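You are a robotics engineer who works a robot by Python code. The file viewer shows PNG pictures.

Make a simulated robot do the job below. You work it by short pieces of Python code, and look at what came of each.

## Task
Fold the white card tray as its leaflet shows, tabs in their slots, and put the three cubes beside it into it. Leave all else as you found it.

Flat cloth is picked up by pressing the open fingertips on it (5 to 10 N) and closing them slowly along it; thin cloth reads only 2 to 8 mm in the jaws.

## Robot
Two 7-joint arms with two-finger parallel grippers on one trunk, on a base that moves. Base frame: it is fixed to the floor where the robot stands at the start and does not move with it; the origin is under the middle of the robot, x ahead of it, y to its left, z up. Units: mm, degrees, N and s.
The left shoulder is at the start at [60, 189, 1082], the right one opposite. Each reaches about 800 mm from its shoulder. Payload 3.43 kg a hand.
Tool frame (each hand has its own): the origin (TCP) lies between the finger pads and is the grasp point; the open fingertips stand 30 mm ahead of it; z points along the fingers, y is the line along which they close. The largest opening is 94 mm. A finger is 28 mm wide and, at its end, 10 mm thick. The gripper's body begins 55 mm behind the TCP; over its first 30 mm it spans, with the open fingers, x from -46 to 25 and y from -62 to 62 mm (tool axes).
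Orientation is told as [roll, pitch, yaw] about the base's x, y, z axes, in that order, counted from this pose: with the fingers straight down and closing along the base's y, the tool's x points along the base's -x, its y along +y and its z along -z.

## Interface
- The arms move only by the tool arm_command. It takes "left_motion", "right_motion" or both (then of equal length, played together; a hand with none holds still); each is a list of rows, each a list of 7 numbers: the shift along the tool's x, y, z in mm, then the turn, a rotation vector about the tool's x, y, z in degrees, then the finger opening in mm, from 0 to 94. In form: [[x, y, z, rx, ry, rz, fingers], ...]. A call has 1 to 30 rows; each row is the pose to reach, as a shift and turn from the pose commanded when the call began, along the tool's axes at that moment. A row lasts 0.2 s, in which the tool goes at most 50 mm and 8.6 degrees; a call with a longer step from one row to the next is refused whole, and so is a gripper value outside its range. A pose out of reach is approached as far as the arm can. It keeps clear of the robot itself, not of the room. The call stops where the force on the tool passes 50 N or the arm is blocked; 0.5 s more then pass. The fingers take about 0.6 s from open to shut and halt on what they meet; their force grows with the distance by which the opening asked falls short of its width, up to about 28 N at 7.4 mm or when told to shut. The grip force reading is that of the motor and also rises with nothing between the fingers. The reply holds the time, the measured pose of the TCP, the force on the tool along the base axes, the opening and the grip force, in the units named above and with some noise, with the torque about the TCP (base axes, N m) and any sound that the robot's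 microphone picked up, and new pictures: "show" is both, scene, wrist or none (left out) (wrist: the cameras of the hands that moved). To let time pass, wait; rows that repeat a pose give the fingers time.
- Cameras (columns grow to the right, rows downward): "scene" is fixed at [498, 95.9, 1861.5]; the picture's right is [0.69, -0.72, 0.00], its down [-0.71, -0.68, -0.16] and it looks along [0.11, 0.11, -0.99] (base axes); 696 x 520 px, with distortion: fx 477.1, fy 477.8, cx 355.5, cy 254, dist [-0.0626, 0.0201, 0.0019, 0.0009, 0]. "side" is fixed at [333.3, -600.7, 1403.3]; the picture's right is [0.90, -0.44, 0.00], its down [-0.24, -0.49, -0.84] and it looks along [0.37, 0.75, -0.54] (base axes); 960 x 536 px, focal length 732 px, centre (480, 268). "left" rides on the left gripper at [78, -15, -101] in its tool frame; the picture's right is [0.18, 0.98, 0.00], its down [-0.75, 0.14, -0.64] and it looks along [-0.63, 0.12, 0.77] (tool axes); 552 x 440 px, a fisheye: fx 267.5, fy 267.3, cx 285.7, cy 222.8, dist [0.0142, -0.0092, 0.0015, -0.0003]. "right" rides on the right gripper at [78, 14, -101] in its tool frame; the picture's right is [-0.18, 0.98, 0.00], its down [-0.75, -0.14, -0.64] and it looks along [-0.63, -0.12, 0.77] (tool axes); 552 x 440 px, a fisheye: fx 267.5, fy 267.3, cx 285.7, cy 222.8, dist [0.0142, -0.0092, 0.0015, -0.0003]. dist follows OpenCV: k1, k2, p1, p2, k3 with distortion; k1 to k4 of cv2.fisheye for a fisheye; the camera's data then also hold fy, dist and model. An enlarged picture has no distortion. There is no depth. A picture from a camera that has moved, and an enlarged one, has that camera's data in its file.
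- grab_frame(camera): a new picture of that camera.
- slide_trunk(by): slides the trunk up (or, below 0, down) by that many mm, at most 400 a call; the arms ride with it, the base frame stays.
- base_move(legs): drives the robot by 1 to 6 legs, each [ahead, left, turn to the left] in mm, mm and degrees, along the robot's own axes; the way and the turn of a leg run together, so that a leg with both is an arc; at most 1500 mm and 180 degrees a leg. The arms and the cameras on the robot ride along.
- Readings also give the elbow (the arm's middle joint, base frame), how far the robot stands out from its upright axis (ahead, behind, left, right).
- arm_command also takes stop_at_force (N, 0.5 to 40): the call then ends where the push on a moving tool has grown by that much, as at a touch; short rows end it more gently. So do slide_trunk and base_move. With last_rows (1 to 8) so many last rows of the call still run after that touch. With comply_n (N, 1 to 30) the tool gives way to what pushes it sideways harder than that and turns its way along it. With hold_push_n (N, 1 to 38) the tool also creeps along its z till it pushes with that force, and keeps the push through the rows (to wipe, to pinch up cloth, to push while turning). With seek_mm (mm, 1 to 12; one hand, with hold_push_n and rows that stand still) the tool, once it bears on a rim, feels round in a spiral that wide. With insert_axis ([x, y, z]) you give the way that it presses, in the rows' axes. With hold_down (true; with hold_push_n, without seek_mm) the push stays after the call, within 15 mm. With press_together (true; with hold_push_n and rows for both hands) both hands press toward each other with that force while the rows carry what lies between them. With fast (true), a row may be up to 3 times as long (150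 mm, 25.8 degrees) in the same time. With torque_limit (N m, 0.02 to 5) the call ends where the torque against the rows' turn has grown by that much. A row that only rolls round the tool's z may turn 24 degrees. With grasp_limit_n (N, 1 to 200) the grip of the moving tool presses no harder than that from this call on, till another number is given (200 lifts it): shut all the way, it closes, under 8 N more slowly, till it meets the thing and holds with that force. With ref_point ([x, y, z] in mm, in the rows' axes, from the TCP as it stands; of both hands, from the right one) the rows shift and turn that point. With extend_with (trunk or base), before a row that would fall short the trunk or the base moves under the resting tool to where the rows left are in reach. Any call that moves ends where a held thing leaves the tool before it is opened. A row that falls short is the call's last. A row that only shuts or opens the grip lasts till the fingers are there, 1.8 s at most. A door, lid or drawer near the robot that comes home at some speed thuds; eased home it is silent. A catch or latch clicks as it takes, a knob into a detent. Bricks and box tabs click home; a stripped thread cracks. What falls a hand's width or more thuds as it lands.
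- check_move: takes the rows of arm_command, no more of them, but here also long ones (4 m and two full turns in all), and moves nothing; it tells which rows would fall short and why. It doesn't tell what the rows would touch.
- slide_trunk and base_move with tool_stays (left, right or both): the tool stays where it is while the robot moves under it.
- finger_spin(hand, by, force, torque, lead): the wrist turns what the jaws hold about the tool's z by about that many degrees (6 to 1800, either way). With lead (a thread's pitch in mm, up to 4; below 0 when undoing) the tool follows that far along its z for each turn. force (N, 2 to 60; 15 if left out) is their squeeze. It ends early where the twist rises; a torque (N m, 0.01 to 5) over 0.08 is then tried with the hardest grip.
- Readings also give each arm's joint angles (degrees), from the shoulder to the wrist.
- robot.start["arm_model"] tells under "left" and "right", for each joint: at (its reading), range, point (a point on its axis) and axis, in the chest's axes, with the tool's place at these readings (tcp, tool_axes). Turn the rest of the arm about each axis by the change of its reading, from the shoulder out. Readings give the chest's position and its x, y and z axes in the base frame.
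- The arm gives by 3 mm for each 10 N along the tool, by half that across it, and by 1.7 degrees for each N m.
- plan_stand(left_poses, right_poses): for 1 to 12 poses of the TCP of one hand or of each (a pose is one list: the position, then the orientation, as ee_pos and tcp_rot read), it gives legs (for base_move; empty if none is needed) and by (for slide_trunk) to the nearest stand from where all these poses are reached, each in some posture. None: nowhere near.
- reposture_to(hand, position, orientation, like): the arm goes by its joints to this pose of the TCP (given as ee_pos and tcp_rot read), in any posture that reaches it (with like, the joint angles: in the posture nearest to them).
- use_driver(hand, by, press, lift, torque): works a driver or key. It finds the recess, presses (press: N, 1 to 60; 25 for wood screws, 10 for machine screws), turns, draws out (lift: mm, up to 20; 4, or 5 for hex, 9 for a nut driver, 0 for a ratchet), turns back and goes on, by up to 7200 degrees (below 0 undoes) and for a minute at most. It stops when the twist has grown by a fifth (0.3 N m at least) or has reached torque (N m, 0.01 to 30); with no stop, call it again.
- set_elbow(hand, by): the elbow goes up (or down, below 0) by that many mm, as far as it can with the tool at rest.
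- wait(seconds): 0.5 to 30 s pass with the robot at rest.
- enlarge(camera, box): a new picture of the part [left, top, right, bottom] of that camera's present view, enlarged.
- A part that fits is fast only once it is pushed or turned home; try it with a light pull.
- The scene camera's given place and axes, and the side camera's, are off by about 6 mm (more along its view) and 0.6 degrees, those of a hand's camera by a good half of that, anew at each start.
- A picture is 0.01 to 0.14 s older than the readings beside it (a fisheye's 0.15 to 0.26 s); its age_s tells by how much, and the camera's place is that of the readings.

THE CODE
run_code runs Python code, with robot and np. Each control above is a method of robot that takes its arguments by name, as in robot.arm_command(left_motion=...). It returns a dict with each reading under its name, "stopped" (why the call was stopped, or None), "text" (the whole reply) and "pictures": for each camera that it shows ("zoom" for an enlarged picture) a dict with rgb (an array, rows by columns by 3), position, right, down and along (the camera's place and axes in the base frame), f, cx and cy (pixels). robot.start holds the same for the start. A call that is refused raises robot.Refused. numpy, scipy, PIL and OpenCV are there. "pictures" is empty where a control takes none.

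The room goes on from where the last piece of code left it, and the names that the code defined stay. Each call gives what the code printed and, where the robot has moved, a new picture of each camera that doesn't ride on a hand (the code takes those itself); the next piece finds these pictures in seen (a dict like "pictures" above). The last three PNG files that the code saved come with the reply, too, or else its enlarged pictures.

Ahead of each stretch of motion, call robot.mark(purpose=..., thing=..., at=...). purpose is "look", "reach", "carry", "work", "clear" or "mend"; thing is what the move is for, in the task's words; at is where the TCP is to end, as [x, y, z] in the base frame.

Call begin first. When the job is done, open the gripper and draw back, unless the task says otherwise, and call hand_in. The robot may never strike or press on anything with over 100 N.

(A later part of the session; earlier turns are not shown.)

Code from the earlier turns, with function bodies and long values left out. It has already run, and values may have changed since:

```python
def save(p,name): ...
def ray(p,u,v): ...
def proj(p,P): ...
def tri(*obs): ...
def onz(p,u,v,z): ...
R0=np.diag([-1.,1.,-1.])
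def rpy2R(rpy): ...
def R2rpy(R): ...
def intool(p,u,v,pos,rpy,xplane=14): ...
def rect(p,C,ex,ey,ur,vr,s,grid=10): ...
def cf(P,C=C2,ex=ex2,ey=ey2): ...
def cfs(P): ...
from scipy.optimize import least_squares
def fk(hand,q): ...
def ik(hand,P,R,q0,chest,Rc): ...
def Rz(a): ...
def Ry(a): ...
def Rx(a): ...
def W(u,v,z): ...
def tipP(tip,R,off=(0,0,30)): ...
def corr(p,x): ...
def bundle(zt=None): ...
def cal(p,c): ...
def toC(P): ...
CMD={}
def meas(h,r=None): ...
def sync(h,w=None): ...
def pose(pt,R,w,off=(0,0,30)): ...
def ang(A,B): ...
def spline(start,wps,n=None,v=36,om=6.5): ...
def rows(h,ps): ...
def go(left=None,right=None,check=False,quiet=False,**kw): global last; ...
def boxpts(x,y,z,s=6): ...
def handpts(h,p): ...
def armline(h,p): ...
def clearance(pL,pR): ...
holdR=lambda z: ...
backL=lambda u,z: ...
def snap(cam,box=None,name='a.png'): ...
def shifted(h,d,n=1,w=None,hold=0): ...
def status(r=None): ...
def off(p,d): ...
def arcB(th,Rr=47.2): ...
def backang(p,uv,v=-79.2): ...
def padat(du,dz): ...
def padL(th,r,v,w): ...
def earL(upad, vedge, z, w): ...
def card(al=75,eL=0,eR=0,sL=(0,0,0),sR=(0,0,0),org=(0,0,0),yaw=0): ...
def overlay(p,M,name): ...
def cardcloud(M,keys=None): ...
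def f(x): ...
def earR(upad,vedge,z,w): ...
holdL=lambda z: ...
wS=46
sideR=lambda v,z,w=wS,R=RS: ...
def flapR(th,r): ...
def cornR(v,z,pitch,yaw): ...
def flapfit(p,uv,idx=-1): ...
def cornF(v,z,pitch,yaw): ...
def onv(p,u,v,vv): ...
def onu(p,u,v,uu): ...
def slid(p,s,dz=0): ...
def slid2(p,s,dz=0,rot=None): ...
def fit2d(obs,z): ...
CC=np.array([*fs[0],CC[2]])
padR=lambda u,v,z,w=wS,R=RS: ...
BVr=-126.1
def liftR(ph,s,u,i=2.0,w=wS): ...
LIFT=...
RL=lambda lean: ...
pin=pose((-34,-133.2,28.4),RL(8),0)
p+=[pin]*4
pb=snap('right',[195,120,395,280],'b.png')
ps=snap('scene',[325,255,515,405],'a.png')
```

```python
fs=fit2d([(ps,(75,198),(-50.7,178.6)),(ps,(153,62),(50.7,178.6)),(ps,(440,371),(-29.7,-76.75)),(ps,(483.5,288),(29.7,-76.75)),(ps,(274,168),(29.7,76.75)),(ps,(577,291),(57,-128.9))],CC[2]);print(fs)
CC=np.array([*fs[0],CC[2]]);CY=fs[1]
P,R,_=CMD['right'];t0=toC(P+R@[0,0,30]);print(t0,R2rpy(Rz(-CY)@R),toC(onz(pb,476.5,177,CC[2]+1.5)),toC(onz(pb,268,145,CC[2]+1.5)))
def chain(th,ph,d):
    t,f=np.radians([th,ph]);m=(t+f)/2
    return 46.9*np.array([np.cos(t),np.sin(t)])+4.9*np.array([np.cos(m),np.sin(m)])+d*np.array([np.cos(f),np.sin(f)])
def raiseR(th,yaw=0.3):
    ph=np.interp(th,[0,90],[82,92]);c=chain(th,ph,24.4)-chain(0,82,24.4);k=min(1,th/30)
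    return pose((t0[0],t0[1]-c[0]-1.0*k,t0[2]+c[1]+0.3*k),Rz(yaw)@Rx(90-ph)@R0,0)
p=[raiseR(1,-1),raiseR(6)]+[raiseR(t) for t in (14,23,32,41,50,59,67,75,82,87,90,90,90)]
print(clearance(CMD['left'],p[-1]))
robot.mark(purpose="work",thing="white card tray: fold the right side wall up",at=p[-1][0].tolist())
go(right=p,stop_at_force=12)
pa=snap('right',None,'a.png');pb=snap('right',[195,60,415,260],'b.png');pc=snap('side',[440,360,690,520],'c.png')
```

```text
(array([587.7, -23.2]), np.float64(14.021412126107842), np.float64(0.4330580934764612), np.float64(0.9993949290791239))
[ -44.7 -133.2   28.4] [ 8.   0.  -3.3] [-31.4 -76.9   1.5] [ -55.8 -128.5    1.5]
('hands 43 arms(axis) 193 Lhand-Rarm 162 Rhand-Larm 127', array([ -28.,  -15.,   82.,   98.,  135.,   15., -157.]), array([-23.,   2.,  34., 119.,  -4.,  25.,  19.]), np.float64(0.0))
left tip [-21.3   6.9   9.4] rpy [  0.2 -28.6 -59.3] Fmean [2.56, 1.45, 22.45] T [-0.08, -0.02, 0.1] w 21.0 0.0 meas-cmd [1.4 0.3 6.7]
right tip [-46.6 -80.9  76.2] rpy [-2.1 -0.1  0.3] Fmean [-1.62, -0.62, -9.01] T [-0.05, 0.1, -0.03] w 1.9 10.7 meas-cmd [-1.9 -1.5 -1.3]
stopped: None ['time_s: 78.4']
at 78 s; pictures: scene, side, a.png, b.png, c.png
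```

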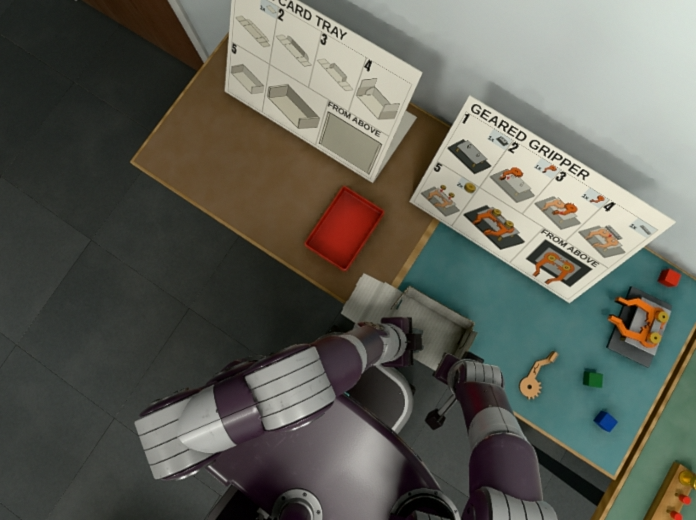

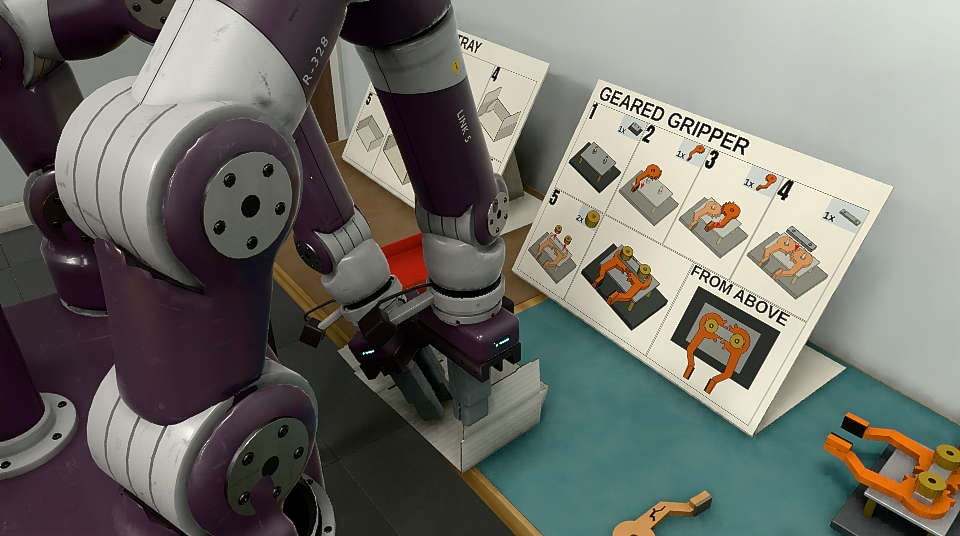

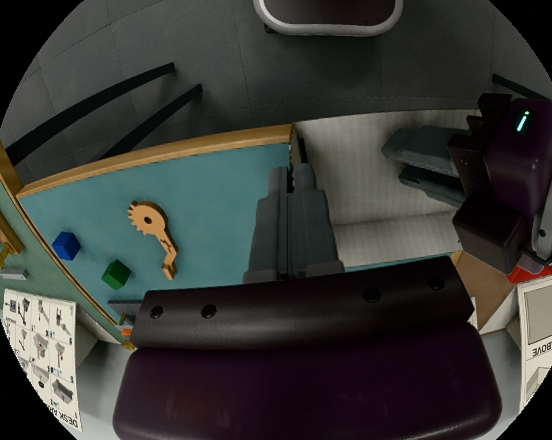

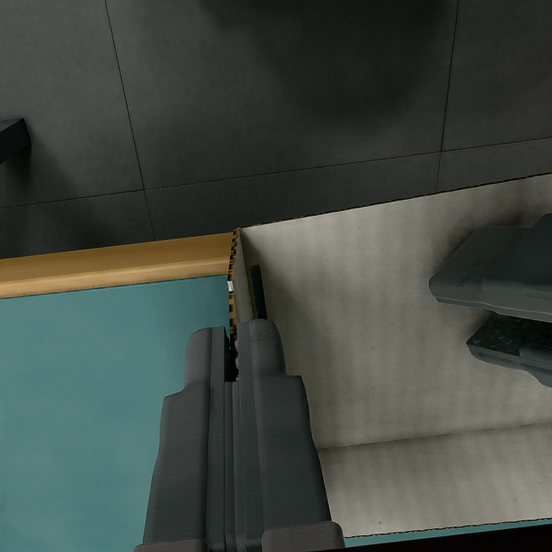

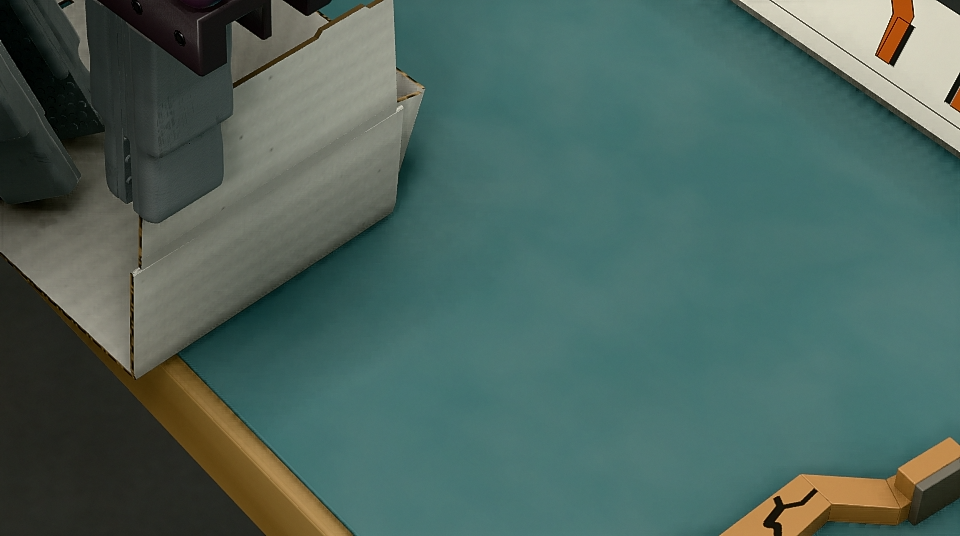

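```python
def wset(p,w): return (p[0],p[1],w)
p=[off(raiseR(90),(0,0,-3)),wset(off(raiseR(89),(0,0,-3)),14),wset(off(raiseR(86),(0,0,-3)),28),wset(off(raiseR(76),(0,0,-2)),42),pose((-42,-102,78),R0,52),pose((-38,-110,88),Rz(3)@R0,55),pose((-32,-110,100),Rz(9)@R0,55),pose((-27,-106,106),Rz(15)@R0,55)]
robot.mark(purpose="clear",thing="white card tray: right side wall",at=p[-1][0].tolist())
go(right=p,grasp_limit_n=200)
pa=snap('right',None,'a.png');pc=snap('side',[440,360,690,520],'c.png');pb=snap('left',[100,150,300,300],'b.png')
```

```text
left tip [-20.5   5.1   9.8] rpy [  0.2 -28.6 -59.5] F [1.87, 0.46, 19.8] T [-0.04, -0.05, 0.07] w 21.0 0.1 meas-cmd [ 2.2 -1.5  7.1]
right tip [ -27.8 -106.1  105.1] rpy [-0.1  0.  15.4] F [0.49, -0.53, -0.3] T [-0.05, 0.0, 0.0] w 54.7 0.1 meas-cmd [-0.8 -0.  -0.9]
stopped: None ['time_s: 80.4']
at 80 s; pictures: scene, side, a.png, c.png, b.png
```

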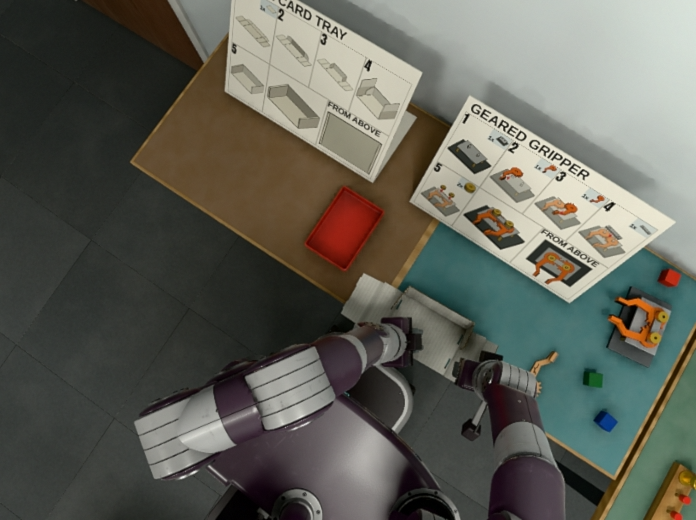

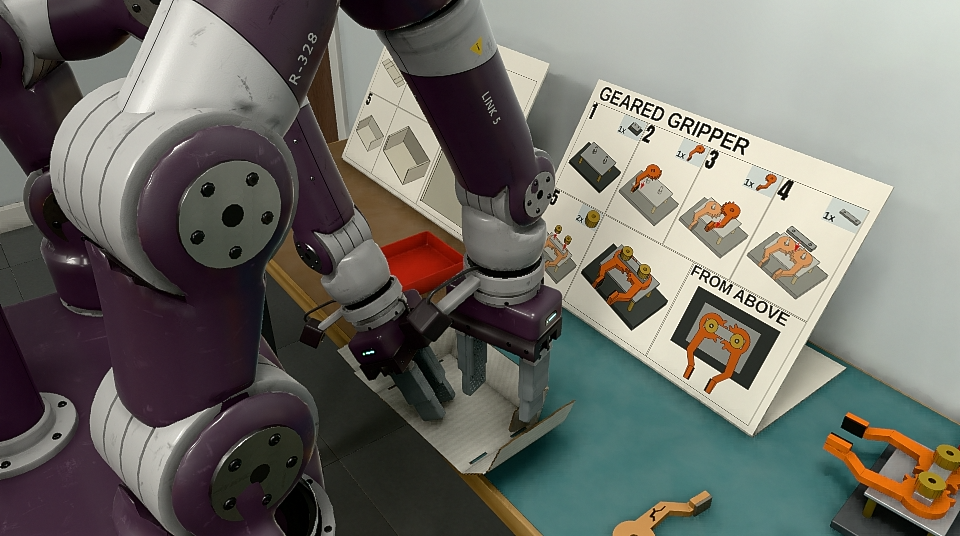

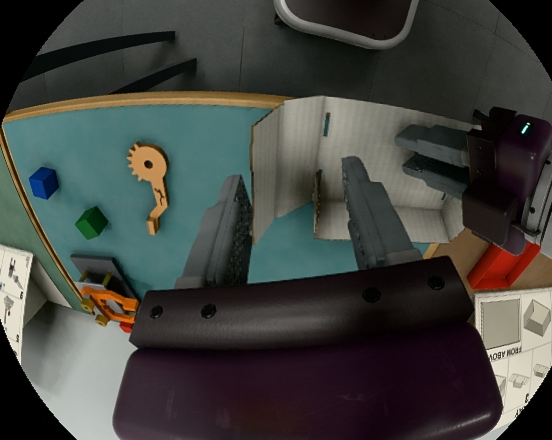

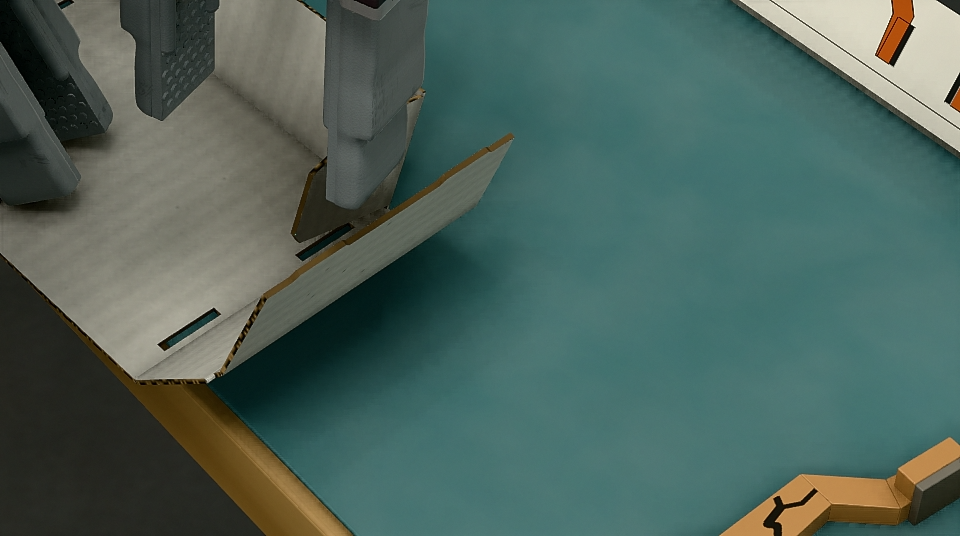

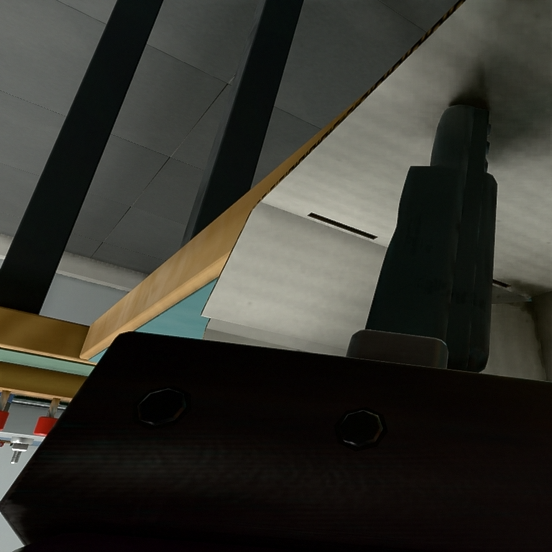

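```python
pz=snap('right',[235,85,405,255],'a.png');ps=snap('scene',[325,255,515,405],'b.png');pw=snap('right',[290,150,370,250],'c.png')
```

```text
at 80 s; pictures: a.png, b.png, c.png
```

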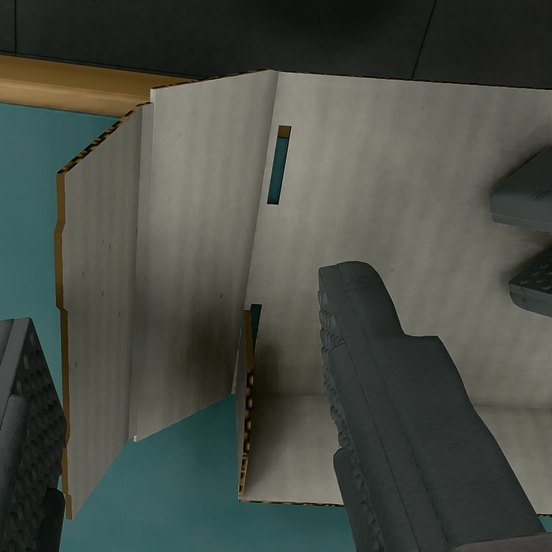

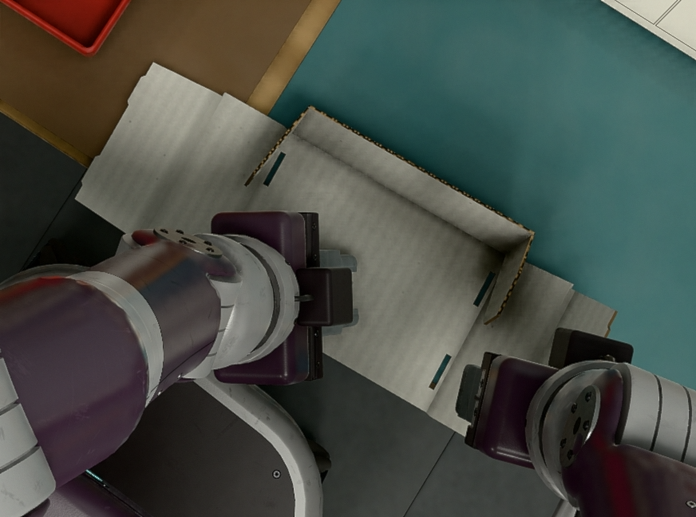

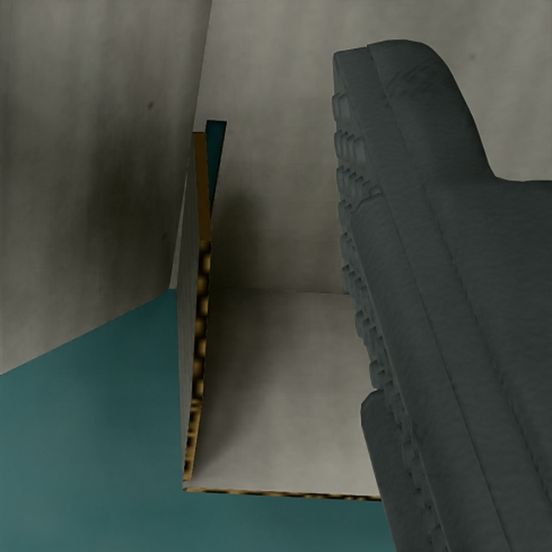

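```python
def f(x):
    M=card(x[0],82,x[1],sR=(x[2],x[3]/2,x[3]/2),org=(x[4],x[5],x[6]))
    M2=card(x[0],x[7],x[1],sR=(x[2],x[3]/2,x[3]/2),org=(0,0,-0.5))
    o=[(pz,M['slotR0'].mean(0)+[0,0,.8],(279.5,165)),(pz,M['back'][3],(242,502)),(pz,M['earR'][3],(251,373)),(pz,M['earR'][2],(248,313)),(pz,M['wallR'][3],(152,89)),(pz,M['wallR'][2],(135,441)),(pz,M['flapR'][-1],(61,173)),(pz,M['flapR'][2],(69,517)),(pz,M['floor'][0],(276,70)),
       (ps,M2['back'][3],(532,233)),(ps,M2['back'][2],(310,106)),(ps,M2['earL'][3],(246,183)),(ps,M2['earR'][3],(496,317))]
    return np.concatenate([proj(p,P)[0]-uv for p,P,uv in o])
s=least_squares(f,[72,86,35,30,-2,0,1,82]);print(s.x,s.fun)
OR=s.x[4:7].copy();Mnow=card(s.x[0],s.x[7],s.x[1],sR=(s.x[2],s.x[3]/2,s.x[3]/2),org=OR);T=cardcloud(Mnow)
pl_=snap('left',None,'c.png');print('L frame',toC(onz(pl_,384,91,CC[2]+2)),toC(onz(pl_,442,160,CC[2]+2)))
overlay(pz,Mnow,'a.png')
wH=56
holdR2=lambda ur,z,v=-30: pose((ur,v,z),Rz(90)@R0,wH,(0,-wH/2,30))   # rear pad at ur
RSL=Rx(-15)@R0
padLf=lambda u,v,z,w=wS,R=RSL: pose((u,v,z),R,w,(0,w/2,30))
UB=56.1+OR[0]
pL=spline(CMD['left'],[off(CMD['left'],(-3,5,24)),pose((-48,95,42),Rz(-28)@Rx(-7)@Ry(-14)@R0,34),padLf(-56,188,9)],v=22)
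pR=spline(CMD['right'],[pose((10,-78,104),Rz(50)@R0,wH),holdR2(UB+23,62,-36),holdR2(UB+21,38),holdR2(UB+5,9)],n=len(pL))
print([clearance(a,b)[0][:24] for a,b in zip(pL[::2],pR[::2])])
print([round(T.query(handpts('left',a))[0].min()) for a in pL],[round(T.query(handpts('right',a))[0].min()) for a in pR])
go(pL,pR,check=True)
```

```text
[73.  86.4 41.5 28.6 -0.5  2.3  1.  79.7] [ 1.5  4.2 -6.5  1.  -0.1 -5.1  0.3 -0.9  3.9 -1.5 -5.1  0.2  3.4 -1.8
 -4.9  1.8  3.7  3.2  2.3  1.3 -1.7  0.3  7.1 -8.7  0.9 -2. ]
L frame [-33.4  76.    2. ] [25.2 76.2  2. ]
['hands 62 arms(axis) 235 ', 'hands 67 arms(axis) 237 ', 'hands 82 arms(axis) 239 ', 'hands 101 arms(axis) 242', 'hands 120 arms(axis) 248', 'hands 125 arms(axis) 259', 'hands 129 arms(axis) 271']
[8, 21, 26, 30, 33, 32, 34, 33, 30, 24, 16, 11, 10] [26, 27, 27, 27, 30, 36, 44, 44, 38, 27, 10, 1, 0]
13 rows: left hand would fall short: row 6, 7, 8, 9, 10, 11, 12, 13 (row 6: the arm would meet the robot's body; short by 5.0 mm and 2.0 degrees; the last pose is in reach with the trunk moved by -50.0 mm; with extend_with the robot looks for a place from which the rows are in reach)
at 80 s; pictures: scene, side, c.png, a.png
```

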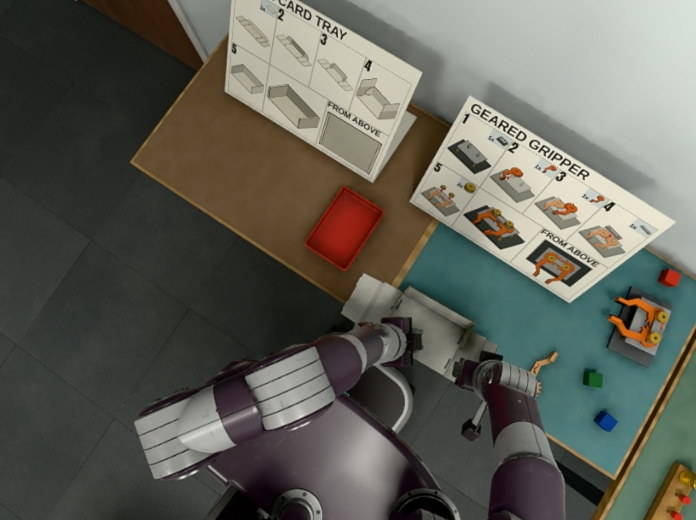

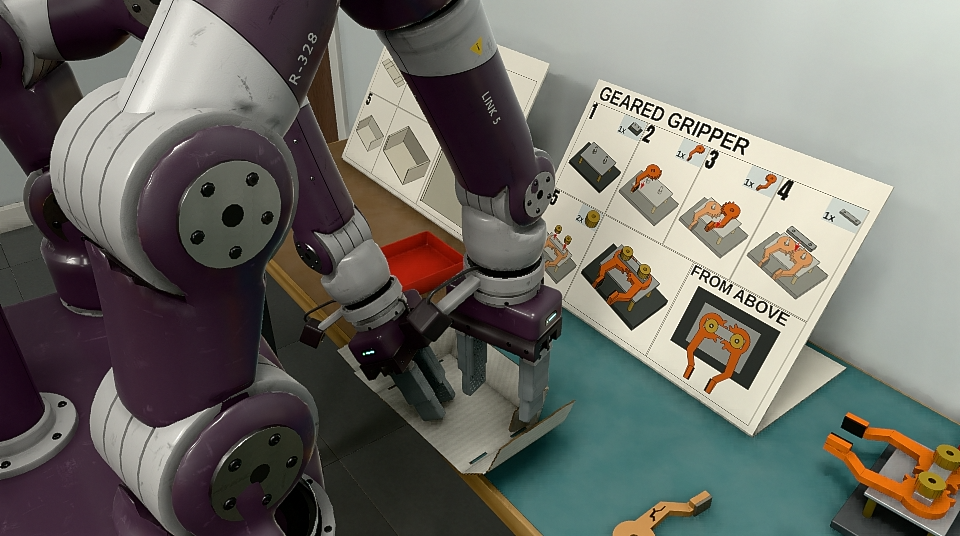

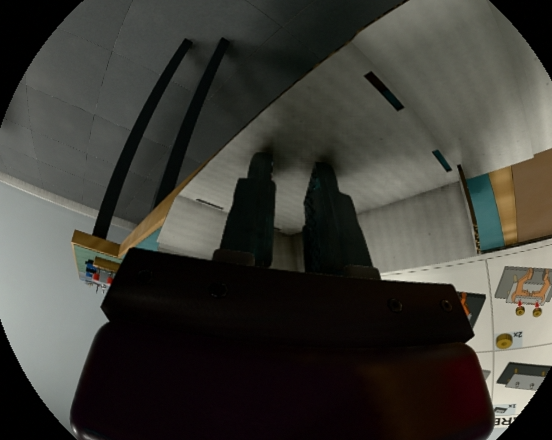

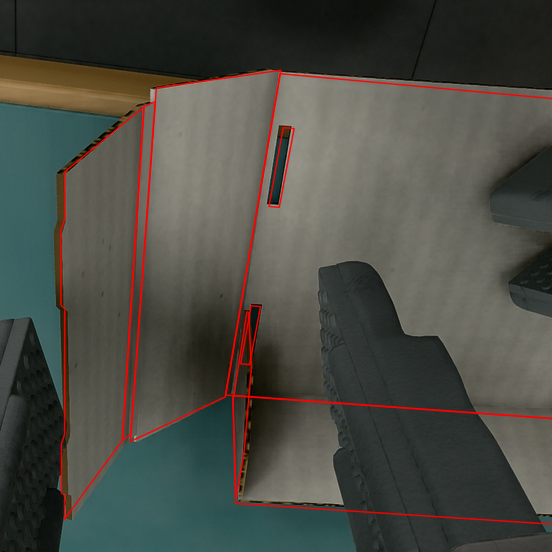

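```python
pL=spline(CMD['left'],[off(CMD['left'],(-1,3,22)),pose((-32,52,44),Rz(-42)@Rx(-3)@Ry(-16)@R0,30)],v=18)
pR=spline(CMD['right'],[pose((8,-80,104),Rz(46)@R0,wH)],n=len(pL))
print(len(pL),[round(T.query(handpts('left',a))[0].min()) for a in pL])
r=go(pL,pR,check=True)
if 'every row' in r['text']:
    robot.mark(purpose="reach",thing="white card tray: left side flap",at=padLf(-56,188,9)[0].tolist())
    go(pL,pR)
    last=robot.base_move(legs=[[-62,-20,7.5]],tool_stays='both');print(last['text']);status();sync('left');sync('right')
    pa=snap('left',None,'a.png');pb=snap('right',None,'b.png');overlay(pb,Mnow,'b.png');overlay(pa,card(73,80,86,sR=(41,14,14),org=(-3,-0.5,1)),'a.png')
```

```text
6 [6, 20, 29, 35, 37, 35]
6 rows: every row is in reach
left tip [-32.6  53.4  43.5] rpy [ -2.8 -15.9 -41.3] F [0.07, 0.29, 0.3] T [0.01, 0.01, 0.01] w 28.5 0.0 meas-cmd [-0.7  1.3 -0.5]
right tip [  8.  -80.3 104.3] rpy [-0.2 -0.1 46.3] F [0.24, 0.15, -0.5] T [0.04, 0.02, -0.04] w 54.7 0.0 meas-cmd [-0.1 -0.3  0.3]
stopped: None ['time_s: 82.2']
time_s: 84.5
left_ee_pos: [538.7, 26.2, 872.8]
left_tcp_rot: [-3.2, -16.0, -26.7]
left_wrist_force: [-0.2, -0.9, 0.0]
left_torque: [0.01, 0.02, 0.01]
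left_grip_width: 28.5
left_grasp_force: 0.0
left_joint angles: [-24.1, 29.8, 5.4, 131.5, 99.3, 7.7, -115.4]
left_elbow: [398.3, 78.1, 1325.9]
right_ee_pos: [615.2, -98.8, 935.3]
right_tcp_rot: [-0.2, 0.0, 60.4]
right_wrist_force: [0.1, -0.4, -0.2]
right_torque: [-0.02, -0.03, 0.02]
right_grip_width: 54.7
right_grasp_force: 0.1
right_joint angles: [-11.8, 18.7, 15.7, 109.8, -0.1, 35.7, -34.4]
right_elbow: [443.3, -179.1, 1340.6]
trunk travel left (down, up): [-651.0, 339.0]
robot x, y, heading: [190.9, -83.5, 14.0]
stands out: [462.0, 263.0, 275.0, 267.0]
chest position: [190.1, -84.6, 1077.8]
chest axes: [[0.9703, 0.2418, -0.0013], [-0.2418, 0.9703, 0.0002], [0.0013, 0.0001, 1.0]]
left tip [-30.4  53.1  42.8] rpy [ -3.2 -16.  -40.7] F [-0.41, -0.82, 0.0] T [0.01, 0.02, 0.01] w 28.5 0.0 meas-cmd [ 1.5  1.1 -1.2]
right tip [  8.4 -80.1 104.1] rpy [-0.2  0.  46.4] F [0.0, -0.41, -0.2] T [-0.03, -0.02, 0.02] w 54.7 0.1 meas-cmd [ 0.3 -0.   0.1]
stopped: None ['time_s: 84.5']
at 84 s; pictures: scene, side, b.png, a.png
```

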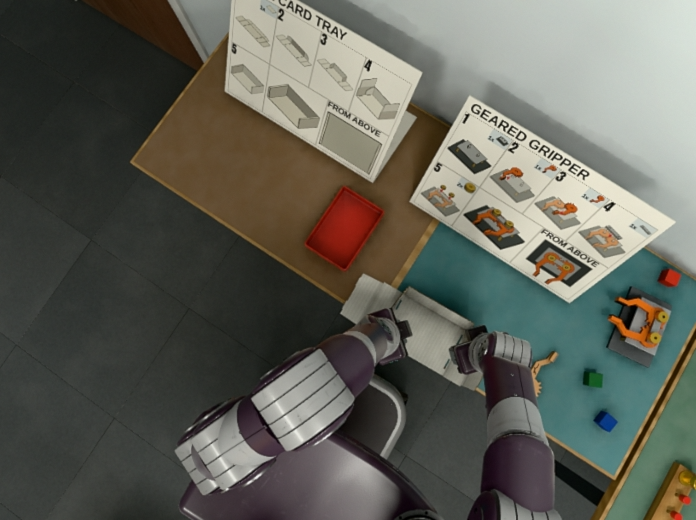

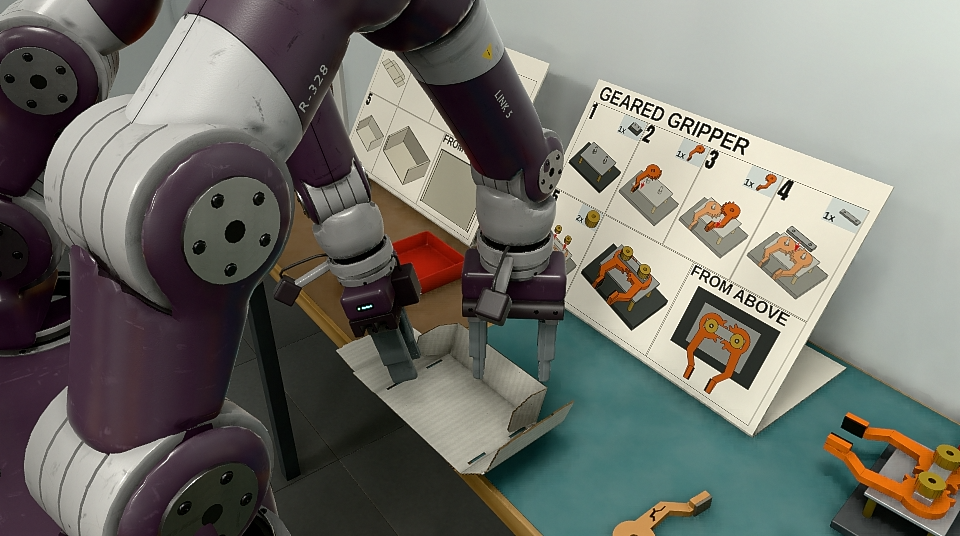

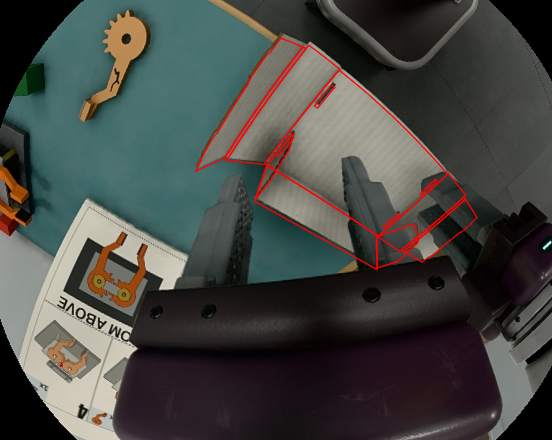

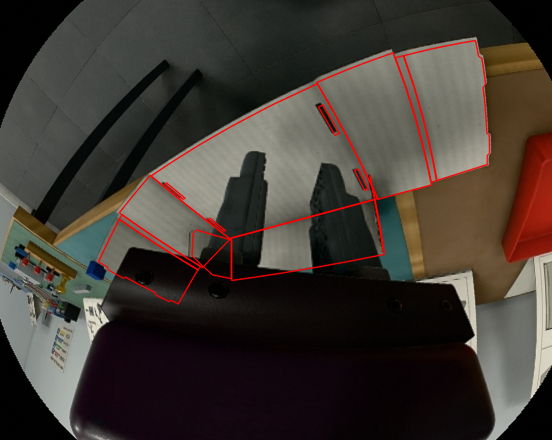

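```python
holdR3=lambda uf,z,w,v=-30: pose((uf,v,z),Rz(90)@R0,w,(0,w/2,30))   # front pad at uf
pL=spline(CMD['left'],[pose((-48,120,36),Rz(-16)@Rx(-10)@Ry(-6)@R0,42),padLf(-54,187,9)],v=22)
pR=spline(CMD['right'],[holdR3(5,66,72,-38),holdR3(4.5,36,72),holdR3(4,7,72)],v=22,om=7)
n=max(len(pL),len(pR))
pL=spline(CMD['left'],[pose((-48,120,36),Rz(-16)@Rx(-10)@Ry(-6)@R0,42),padLf(-54,187,9)],n=n)
print([clearance(a,b)[0][:24] for a,b in zip(pL[::2],pR[::2])])
print([round(T.query(handpts('left',a))[0].min()) for a in pL],[round(T.query(handpts('right',a))[0].min()) for a in pR])
pR+=[holdR3(4,z,72) for z in (3,-0.5,-3.5,-3.5,-3.5)]
r=go(pL,pR,check=True)
if 'every row' in r['text']:
    robot.mark(purpose="reach",thing="white card tray: left side flap, with the floor held",at=pL[-1][0].tolist())
    go(pL,pR);print(last['left_joint angles'])
    pa=snap('left',None,'a.png');pb=snap('left',[190,110,400,280],'b.png');pc=snap('right',None,'c.png')
```

```text
['hands 69 arms(axis) 212 ', 'hands 85 arms(axis) 218 ', 'hands 95 arms(axis) 227 ', 'hands 104 arms(axis) 237', 'hands 115 arms(axis) 255', 'hands 130 arms(axis) 272']
[29, 24, 27, 33, 31, 29, 27, 22, 15, 10, 9] [33, 40, 48, 45, 39, 31, 23, 9, 7, 7, 6]
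16 rows: every row is in reach
Traceback (most recent call last):
  File "code60", line 13, in <module>
    go(pL,pR);print(last['left_joint angles'])
    ~~^^^^^^^
  File "code14", line 46, in go
    last=robot.arm_command(**a,**kw)
Refused: row 2 steps farther than a row can; nothing moved
at 84 s; pictures: scene, side
```

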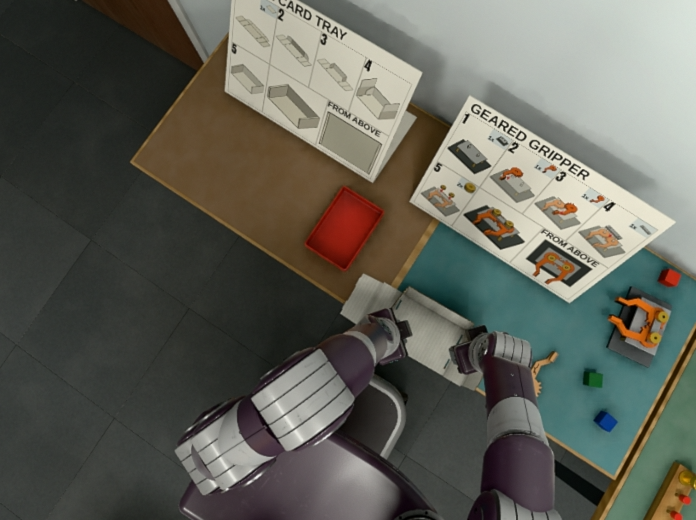

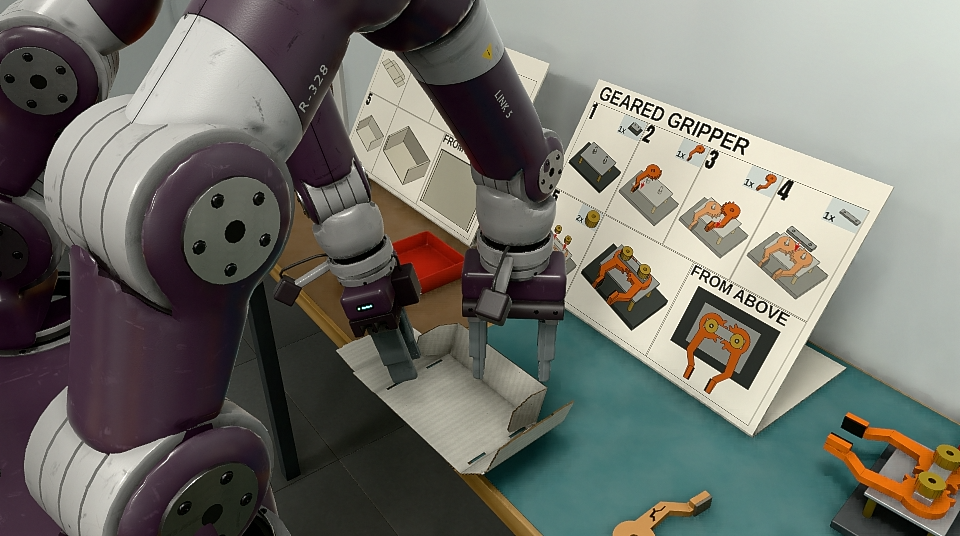

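```python
def okrows(start,ps): return all(np.linalg.norm(b[0]-a[0])<49 and ang(a[1],b[1])<8.3 for a,b in zip([start]+ps,ps))
def path(h,wps,n=None,**kw):
    ps=spline(CMD[h],wps,n=n,**kw)
    while not okrows(CMD[h],ps): ps=spline(CMD[h],wps,n=len(ps)+1,**kw)
    return ps
pR=path('right',[holdR3(5,66,72,-38),holdR3(4.5,36,72),holdR3(4,7,72)],v=22,om=6)
pL=path('left',[pose((-48,120,36),Rz(-16)@Rx(-10)@Ry(-6)@R0,42),padLf(-54,187,9)],n=len(pR))
pR+=[holdR3(4,z,72) for z in (3,-0.5,-3.5,-3.5,-3.5)]
r=go(pL,pR,check=True)
if 'every row' in r['text']:
    robot.mark(purpose="reach",thing="white card tray: left side flap, with the floor held",at=pL[-1][0].tolist())
    go(pL,pR);print(last['left_joint angles'])
    pa=snap('left',None,'a.png');pb=snap('left',[190,110,400,280],'b.png');pc=snap('right',None,'c.png')
```

```text
19 rows: every row is in reach
left tip [-54.8 165.4  16.1] rpy [-14.6  -0.1  -0.2] Fmean [0.03, -0.17, -0.03] T [-0.01, 0.01, -0.04] w 45.9 0.0 meas-cmd [-0.9  0.4  1.2]
right tip [ 40.  -29.9   2. ] rpy [ 0.9 -0.1 89.8] Fmean [-0.32, -1.13, 14.33] T [-0.09, 0.56, 0.03] w 72.0 0.4 meas-cmd [0.4 0.1 5.5]
stopped: None ['time_s: 89.2']
[-0.3, 41.0, -6.8, 139.8, 68.7, 15.8, -67.9]
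at 89 s; pictures: scene, side, a.png, b.png, c.png
```

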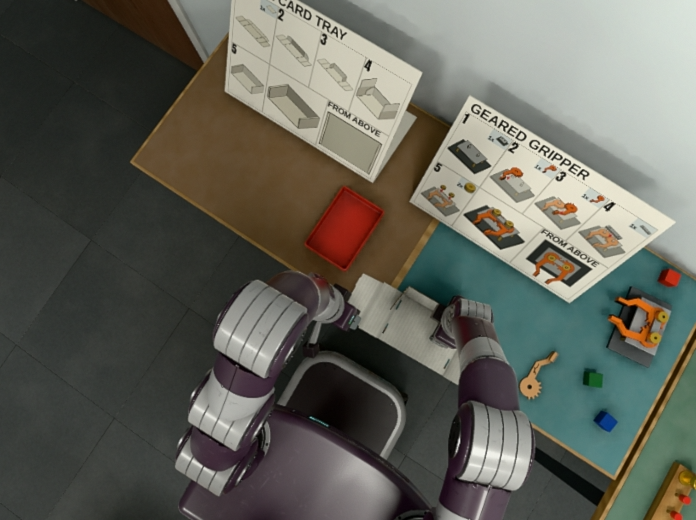

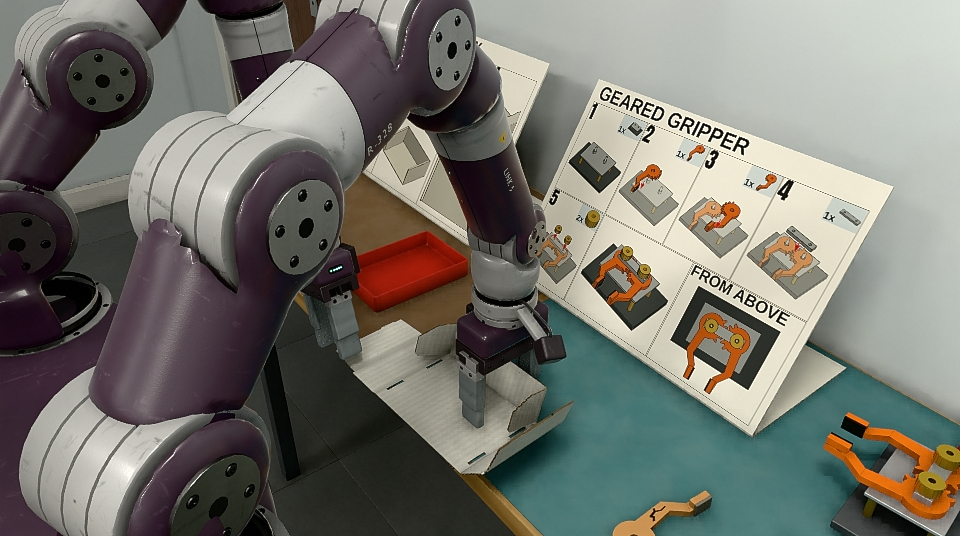

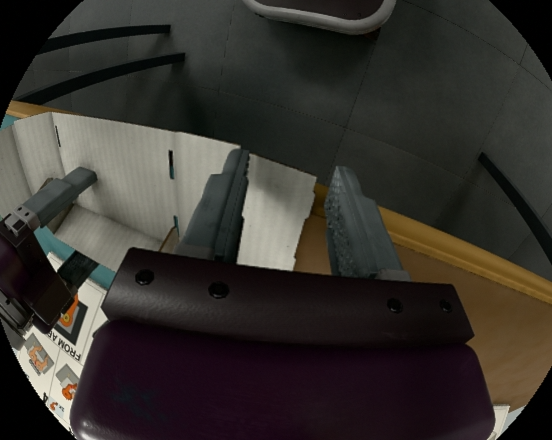

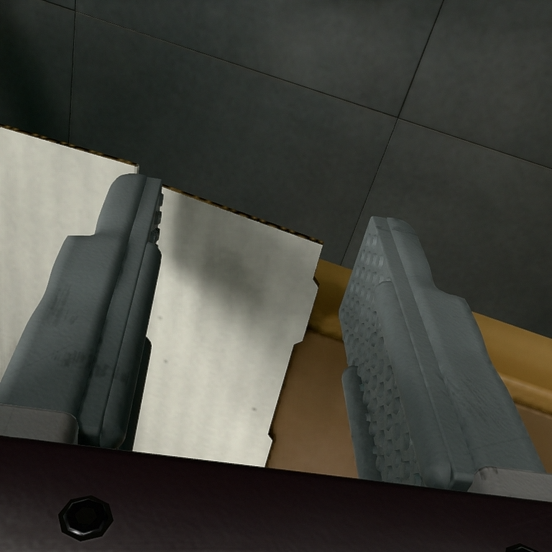

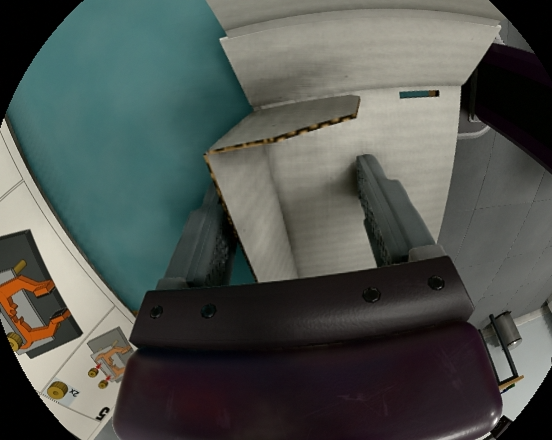

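```python
z2=CC[2]+2
for n,uv in [('corner',(323,244)),('tab root',(313.5,278)),('tab',(318,288)),('tab2',(302,340)),('root2',(294,344)),('root3',(268,434)),('wall top',(138,167))]: print(n,toC(onz(pb,*uv,z2)))
print('slot',toC(onz(pa,171,164,z2)),'mat',toC(onz(pb,306,335,z2-2)),toC(onz(pb,551,421,z2-2)))
P,R=meas('left');print(toC(P+R@[14,22.95,30]),toC(P+R@[-14,22.95,30]),proj(pb,[P+R@[14,22.95,30],P+R@[-14,22.95,30]]))
pz=snap('left',[295,160,365,230],'a.png')
```

```text
corner [-55.  179.6   2. ]
tab root [-44.8 179.7   2. ]
tab [-42.2 181.5   2. ]
tab2 [-24.3 181.5   2. ]
root2 [-22.1 179.6   2. ]
root3 [ 15.9 179.7   2. ]
wall top [-61.3 129.6   2. ]
slot [-35.   76.9   2. ] mat [-24.9 182.1   0. ] [-21. 254.   0.]
[-68.7 187.6  10.2] [-40.7 187.5  10.3] [[366.9 218.1]
 [333.8 316.1]]
at 89 s; pictures: a.png
```

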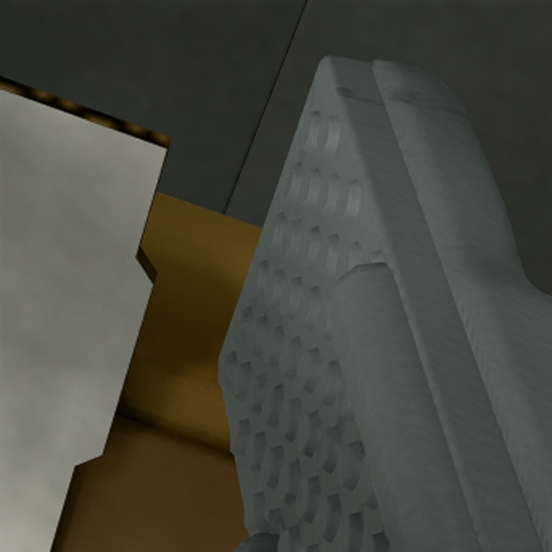

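```python
def holdR4(uf,z,w,tilt=-1.2): return pose((uf,-30,z),Ry(tilt)@Rz(90)@R0,w,(0,w/2,30))
UL=-49.5
p=[padLf(-51.5,187,6),padLf(UL,186,1),padLf(UL,184,-4),padLf(UL,181.5,-6.8),padLf(UL,179,-7),padLf(UL,177.2,-7)];p+=[p[-1]]*2
robot.mark(purpose="reach",thing="white card tray: edge of the left side",at=p[-1][0].tolist())
go(left=p,right=[holdR4(4,-4,72,-0.6),holdR4(4,-4.6,72)],stop_at_force=12)
pb=snap('left',[190,110,400,280],'b.png');pc=snap('side',[300,300,460,400],'c.png')
```

```text
left tip [-51.4 156.8  -0.3] rpy [-14.8   0.   -0.1] Fmean [0.05, 3.73, -0.23] T [0.11, 0.03, 0.04] w 46.3 1.9 meas-cmd [-1.9  1.7  0.8]
right tip [ 39.6 -29.5   4. ] rpy [ 0.   0.1 90. ] Fmean [-0.43, -2.59, 16.44] T [-0.08, 0.67, 0.06] w 71.9 0.1 meas-cmd [0.3 0.5 7.8]
stopped: None ['time_s: 91.2']
at 91 s; pictures: scene, side, b.png, c.png
```

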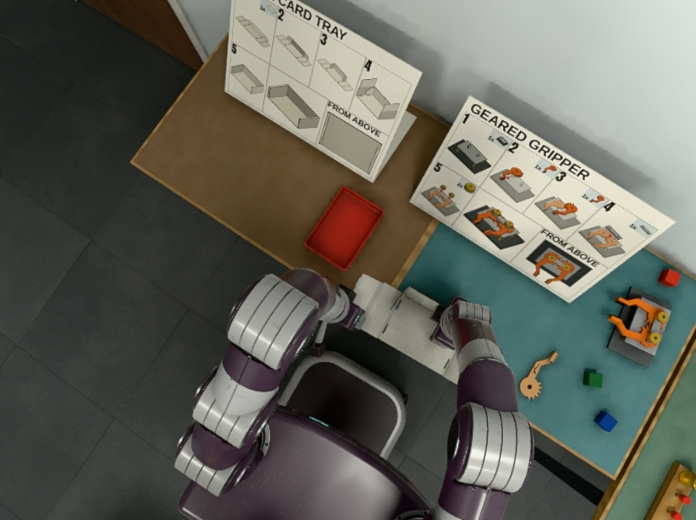

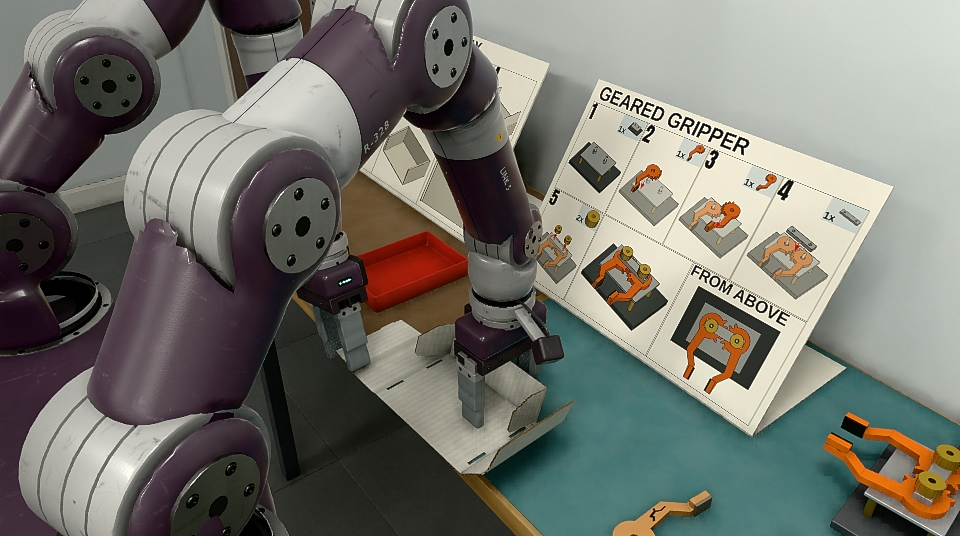

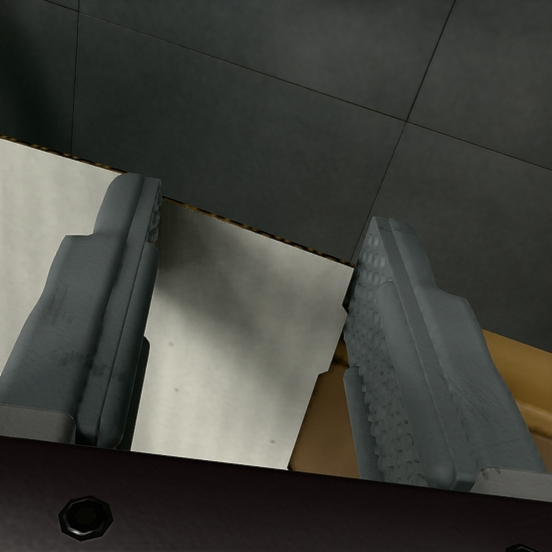

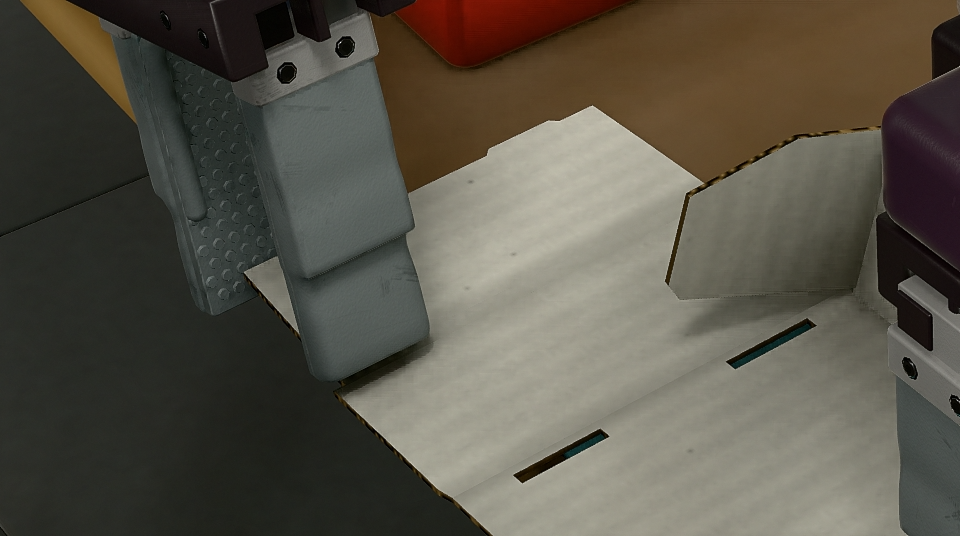

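```python
BVl=129.0
def liftL(ph,s,i,w=wS):
    t=np.radians(ph)
    E=np.array([BVl,1.0])+4.9*np.array([np.cos(t/2),np.sin(t/2)])+46.8*np.array([np.cos(t),np.sin(t)])+np.array([np.sin(t),-np.cos(t)])
    c=E+s*np.array([-0.259,-0.966])-[i,0]
    return padLf(UL-0.5,c[0],c[1],w)
LL=lambda lean: Rx(-lean)@R0
p=[liftL(*x) for x in [(2,7.3,1.9),(8,7.3,2.1),(15,7.5,2.1),(23,8,1.9),(31,8.8,1.6),(39,10,1.3),(47,12,1),(54,14.5,0.8),(61,17.5,0.5)]]
p+=[padLf(UL-0.5,147,27.5,44),padLf(UL-0.5,142.5,28,38),padLf(UL-0.5,139,28,28,LL(13)),padLf(UL-0.5,137.5,28,16,LL(11))]
p+=[pose((UL-0.5,135.3,28),LL(8),0)]*4
r=go(left=p,check=True)
if 'every row' in r['text']:
    robot.mark(purpose="work",thing="white card tray: fold the left side up",at=p[-1][0].tolist())
    go(left=p,grasp_limit_n=8)
    pb=snap('left',[150,110,380,280],'b.png');pc=snap('side',[300,260,520,420],'c.png')
```

```text
17 rows: every row is in reach
left tip [-51.8 134.6  30.3] rpy [-8.  -0.3  0.1] Fmean [0.23, 1.09, 0.74] T [0.01, 0.01, 0.01] w 18.0 0.4 meas-cmd [-1.9 -0.7  2.3]
right tip [ 39.6 -29.5   4. ] rpy [ 0.   0.  90.1] Fmean [-0.43, -1.42, 16.23] T [-0.02, 0.65, 0.03] w 71.9 0.1 meas-cmd [0.3 0.5 7.8]
stopped: None ['time_s: 95.1']
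at 95 s; pictures: scene, side, b.png, c.png
```

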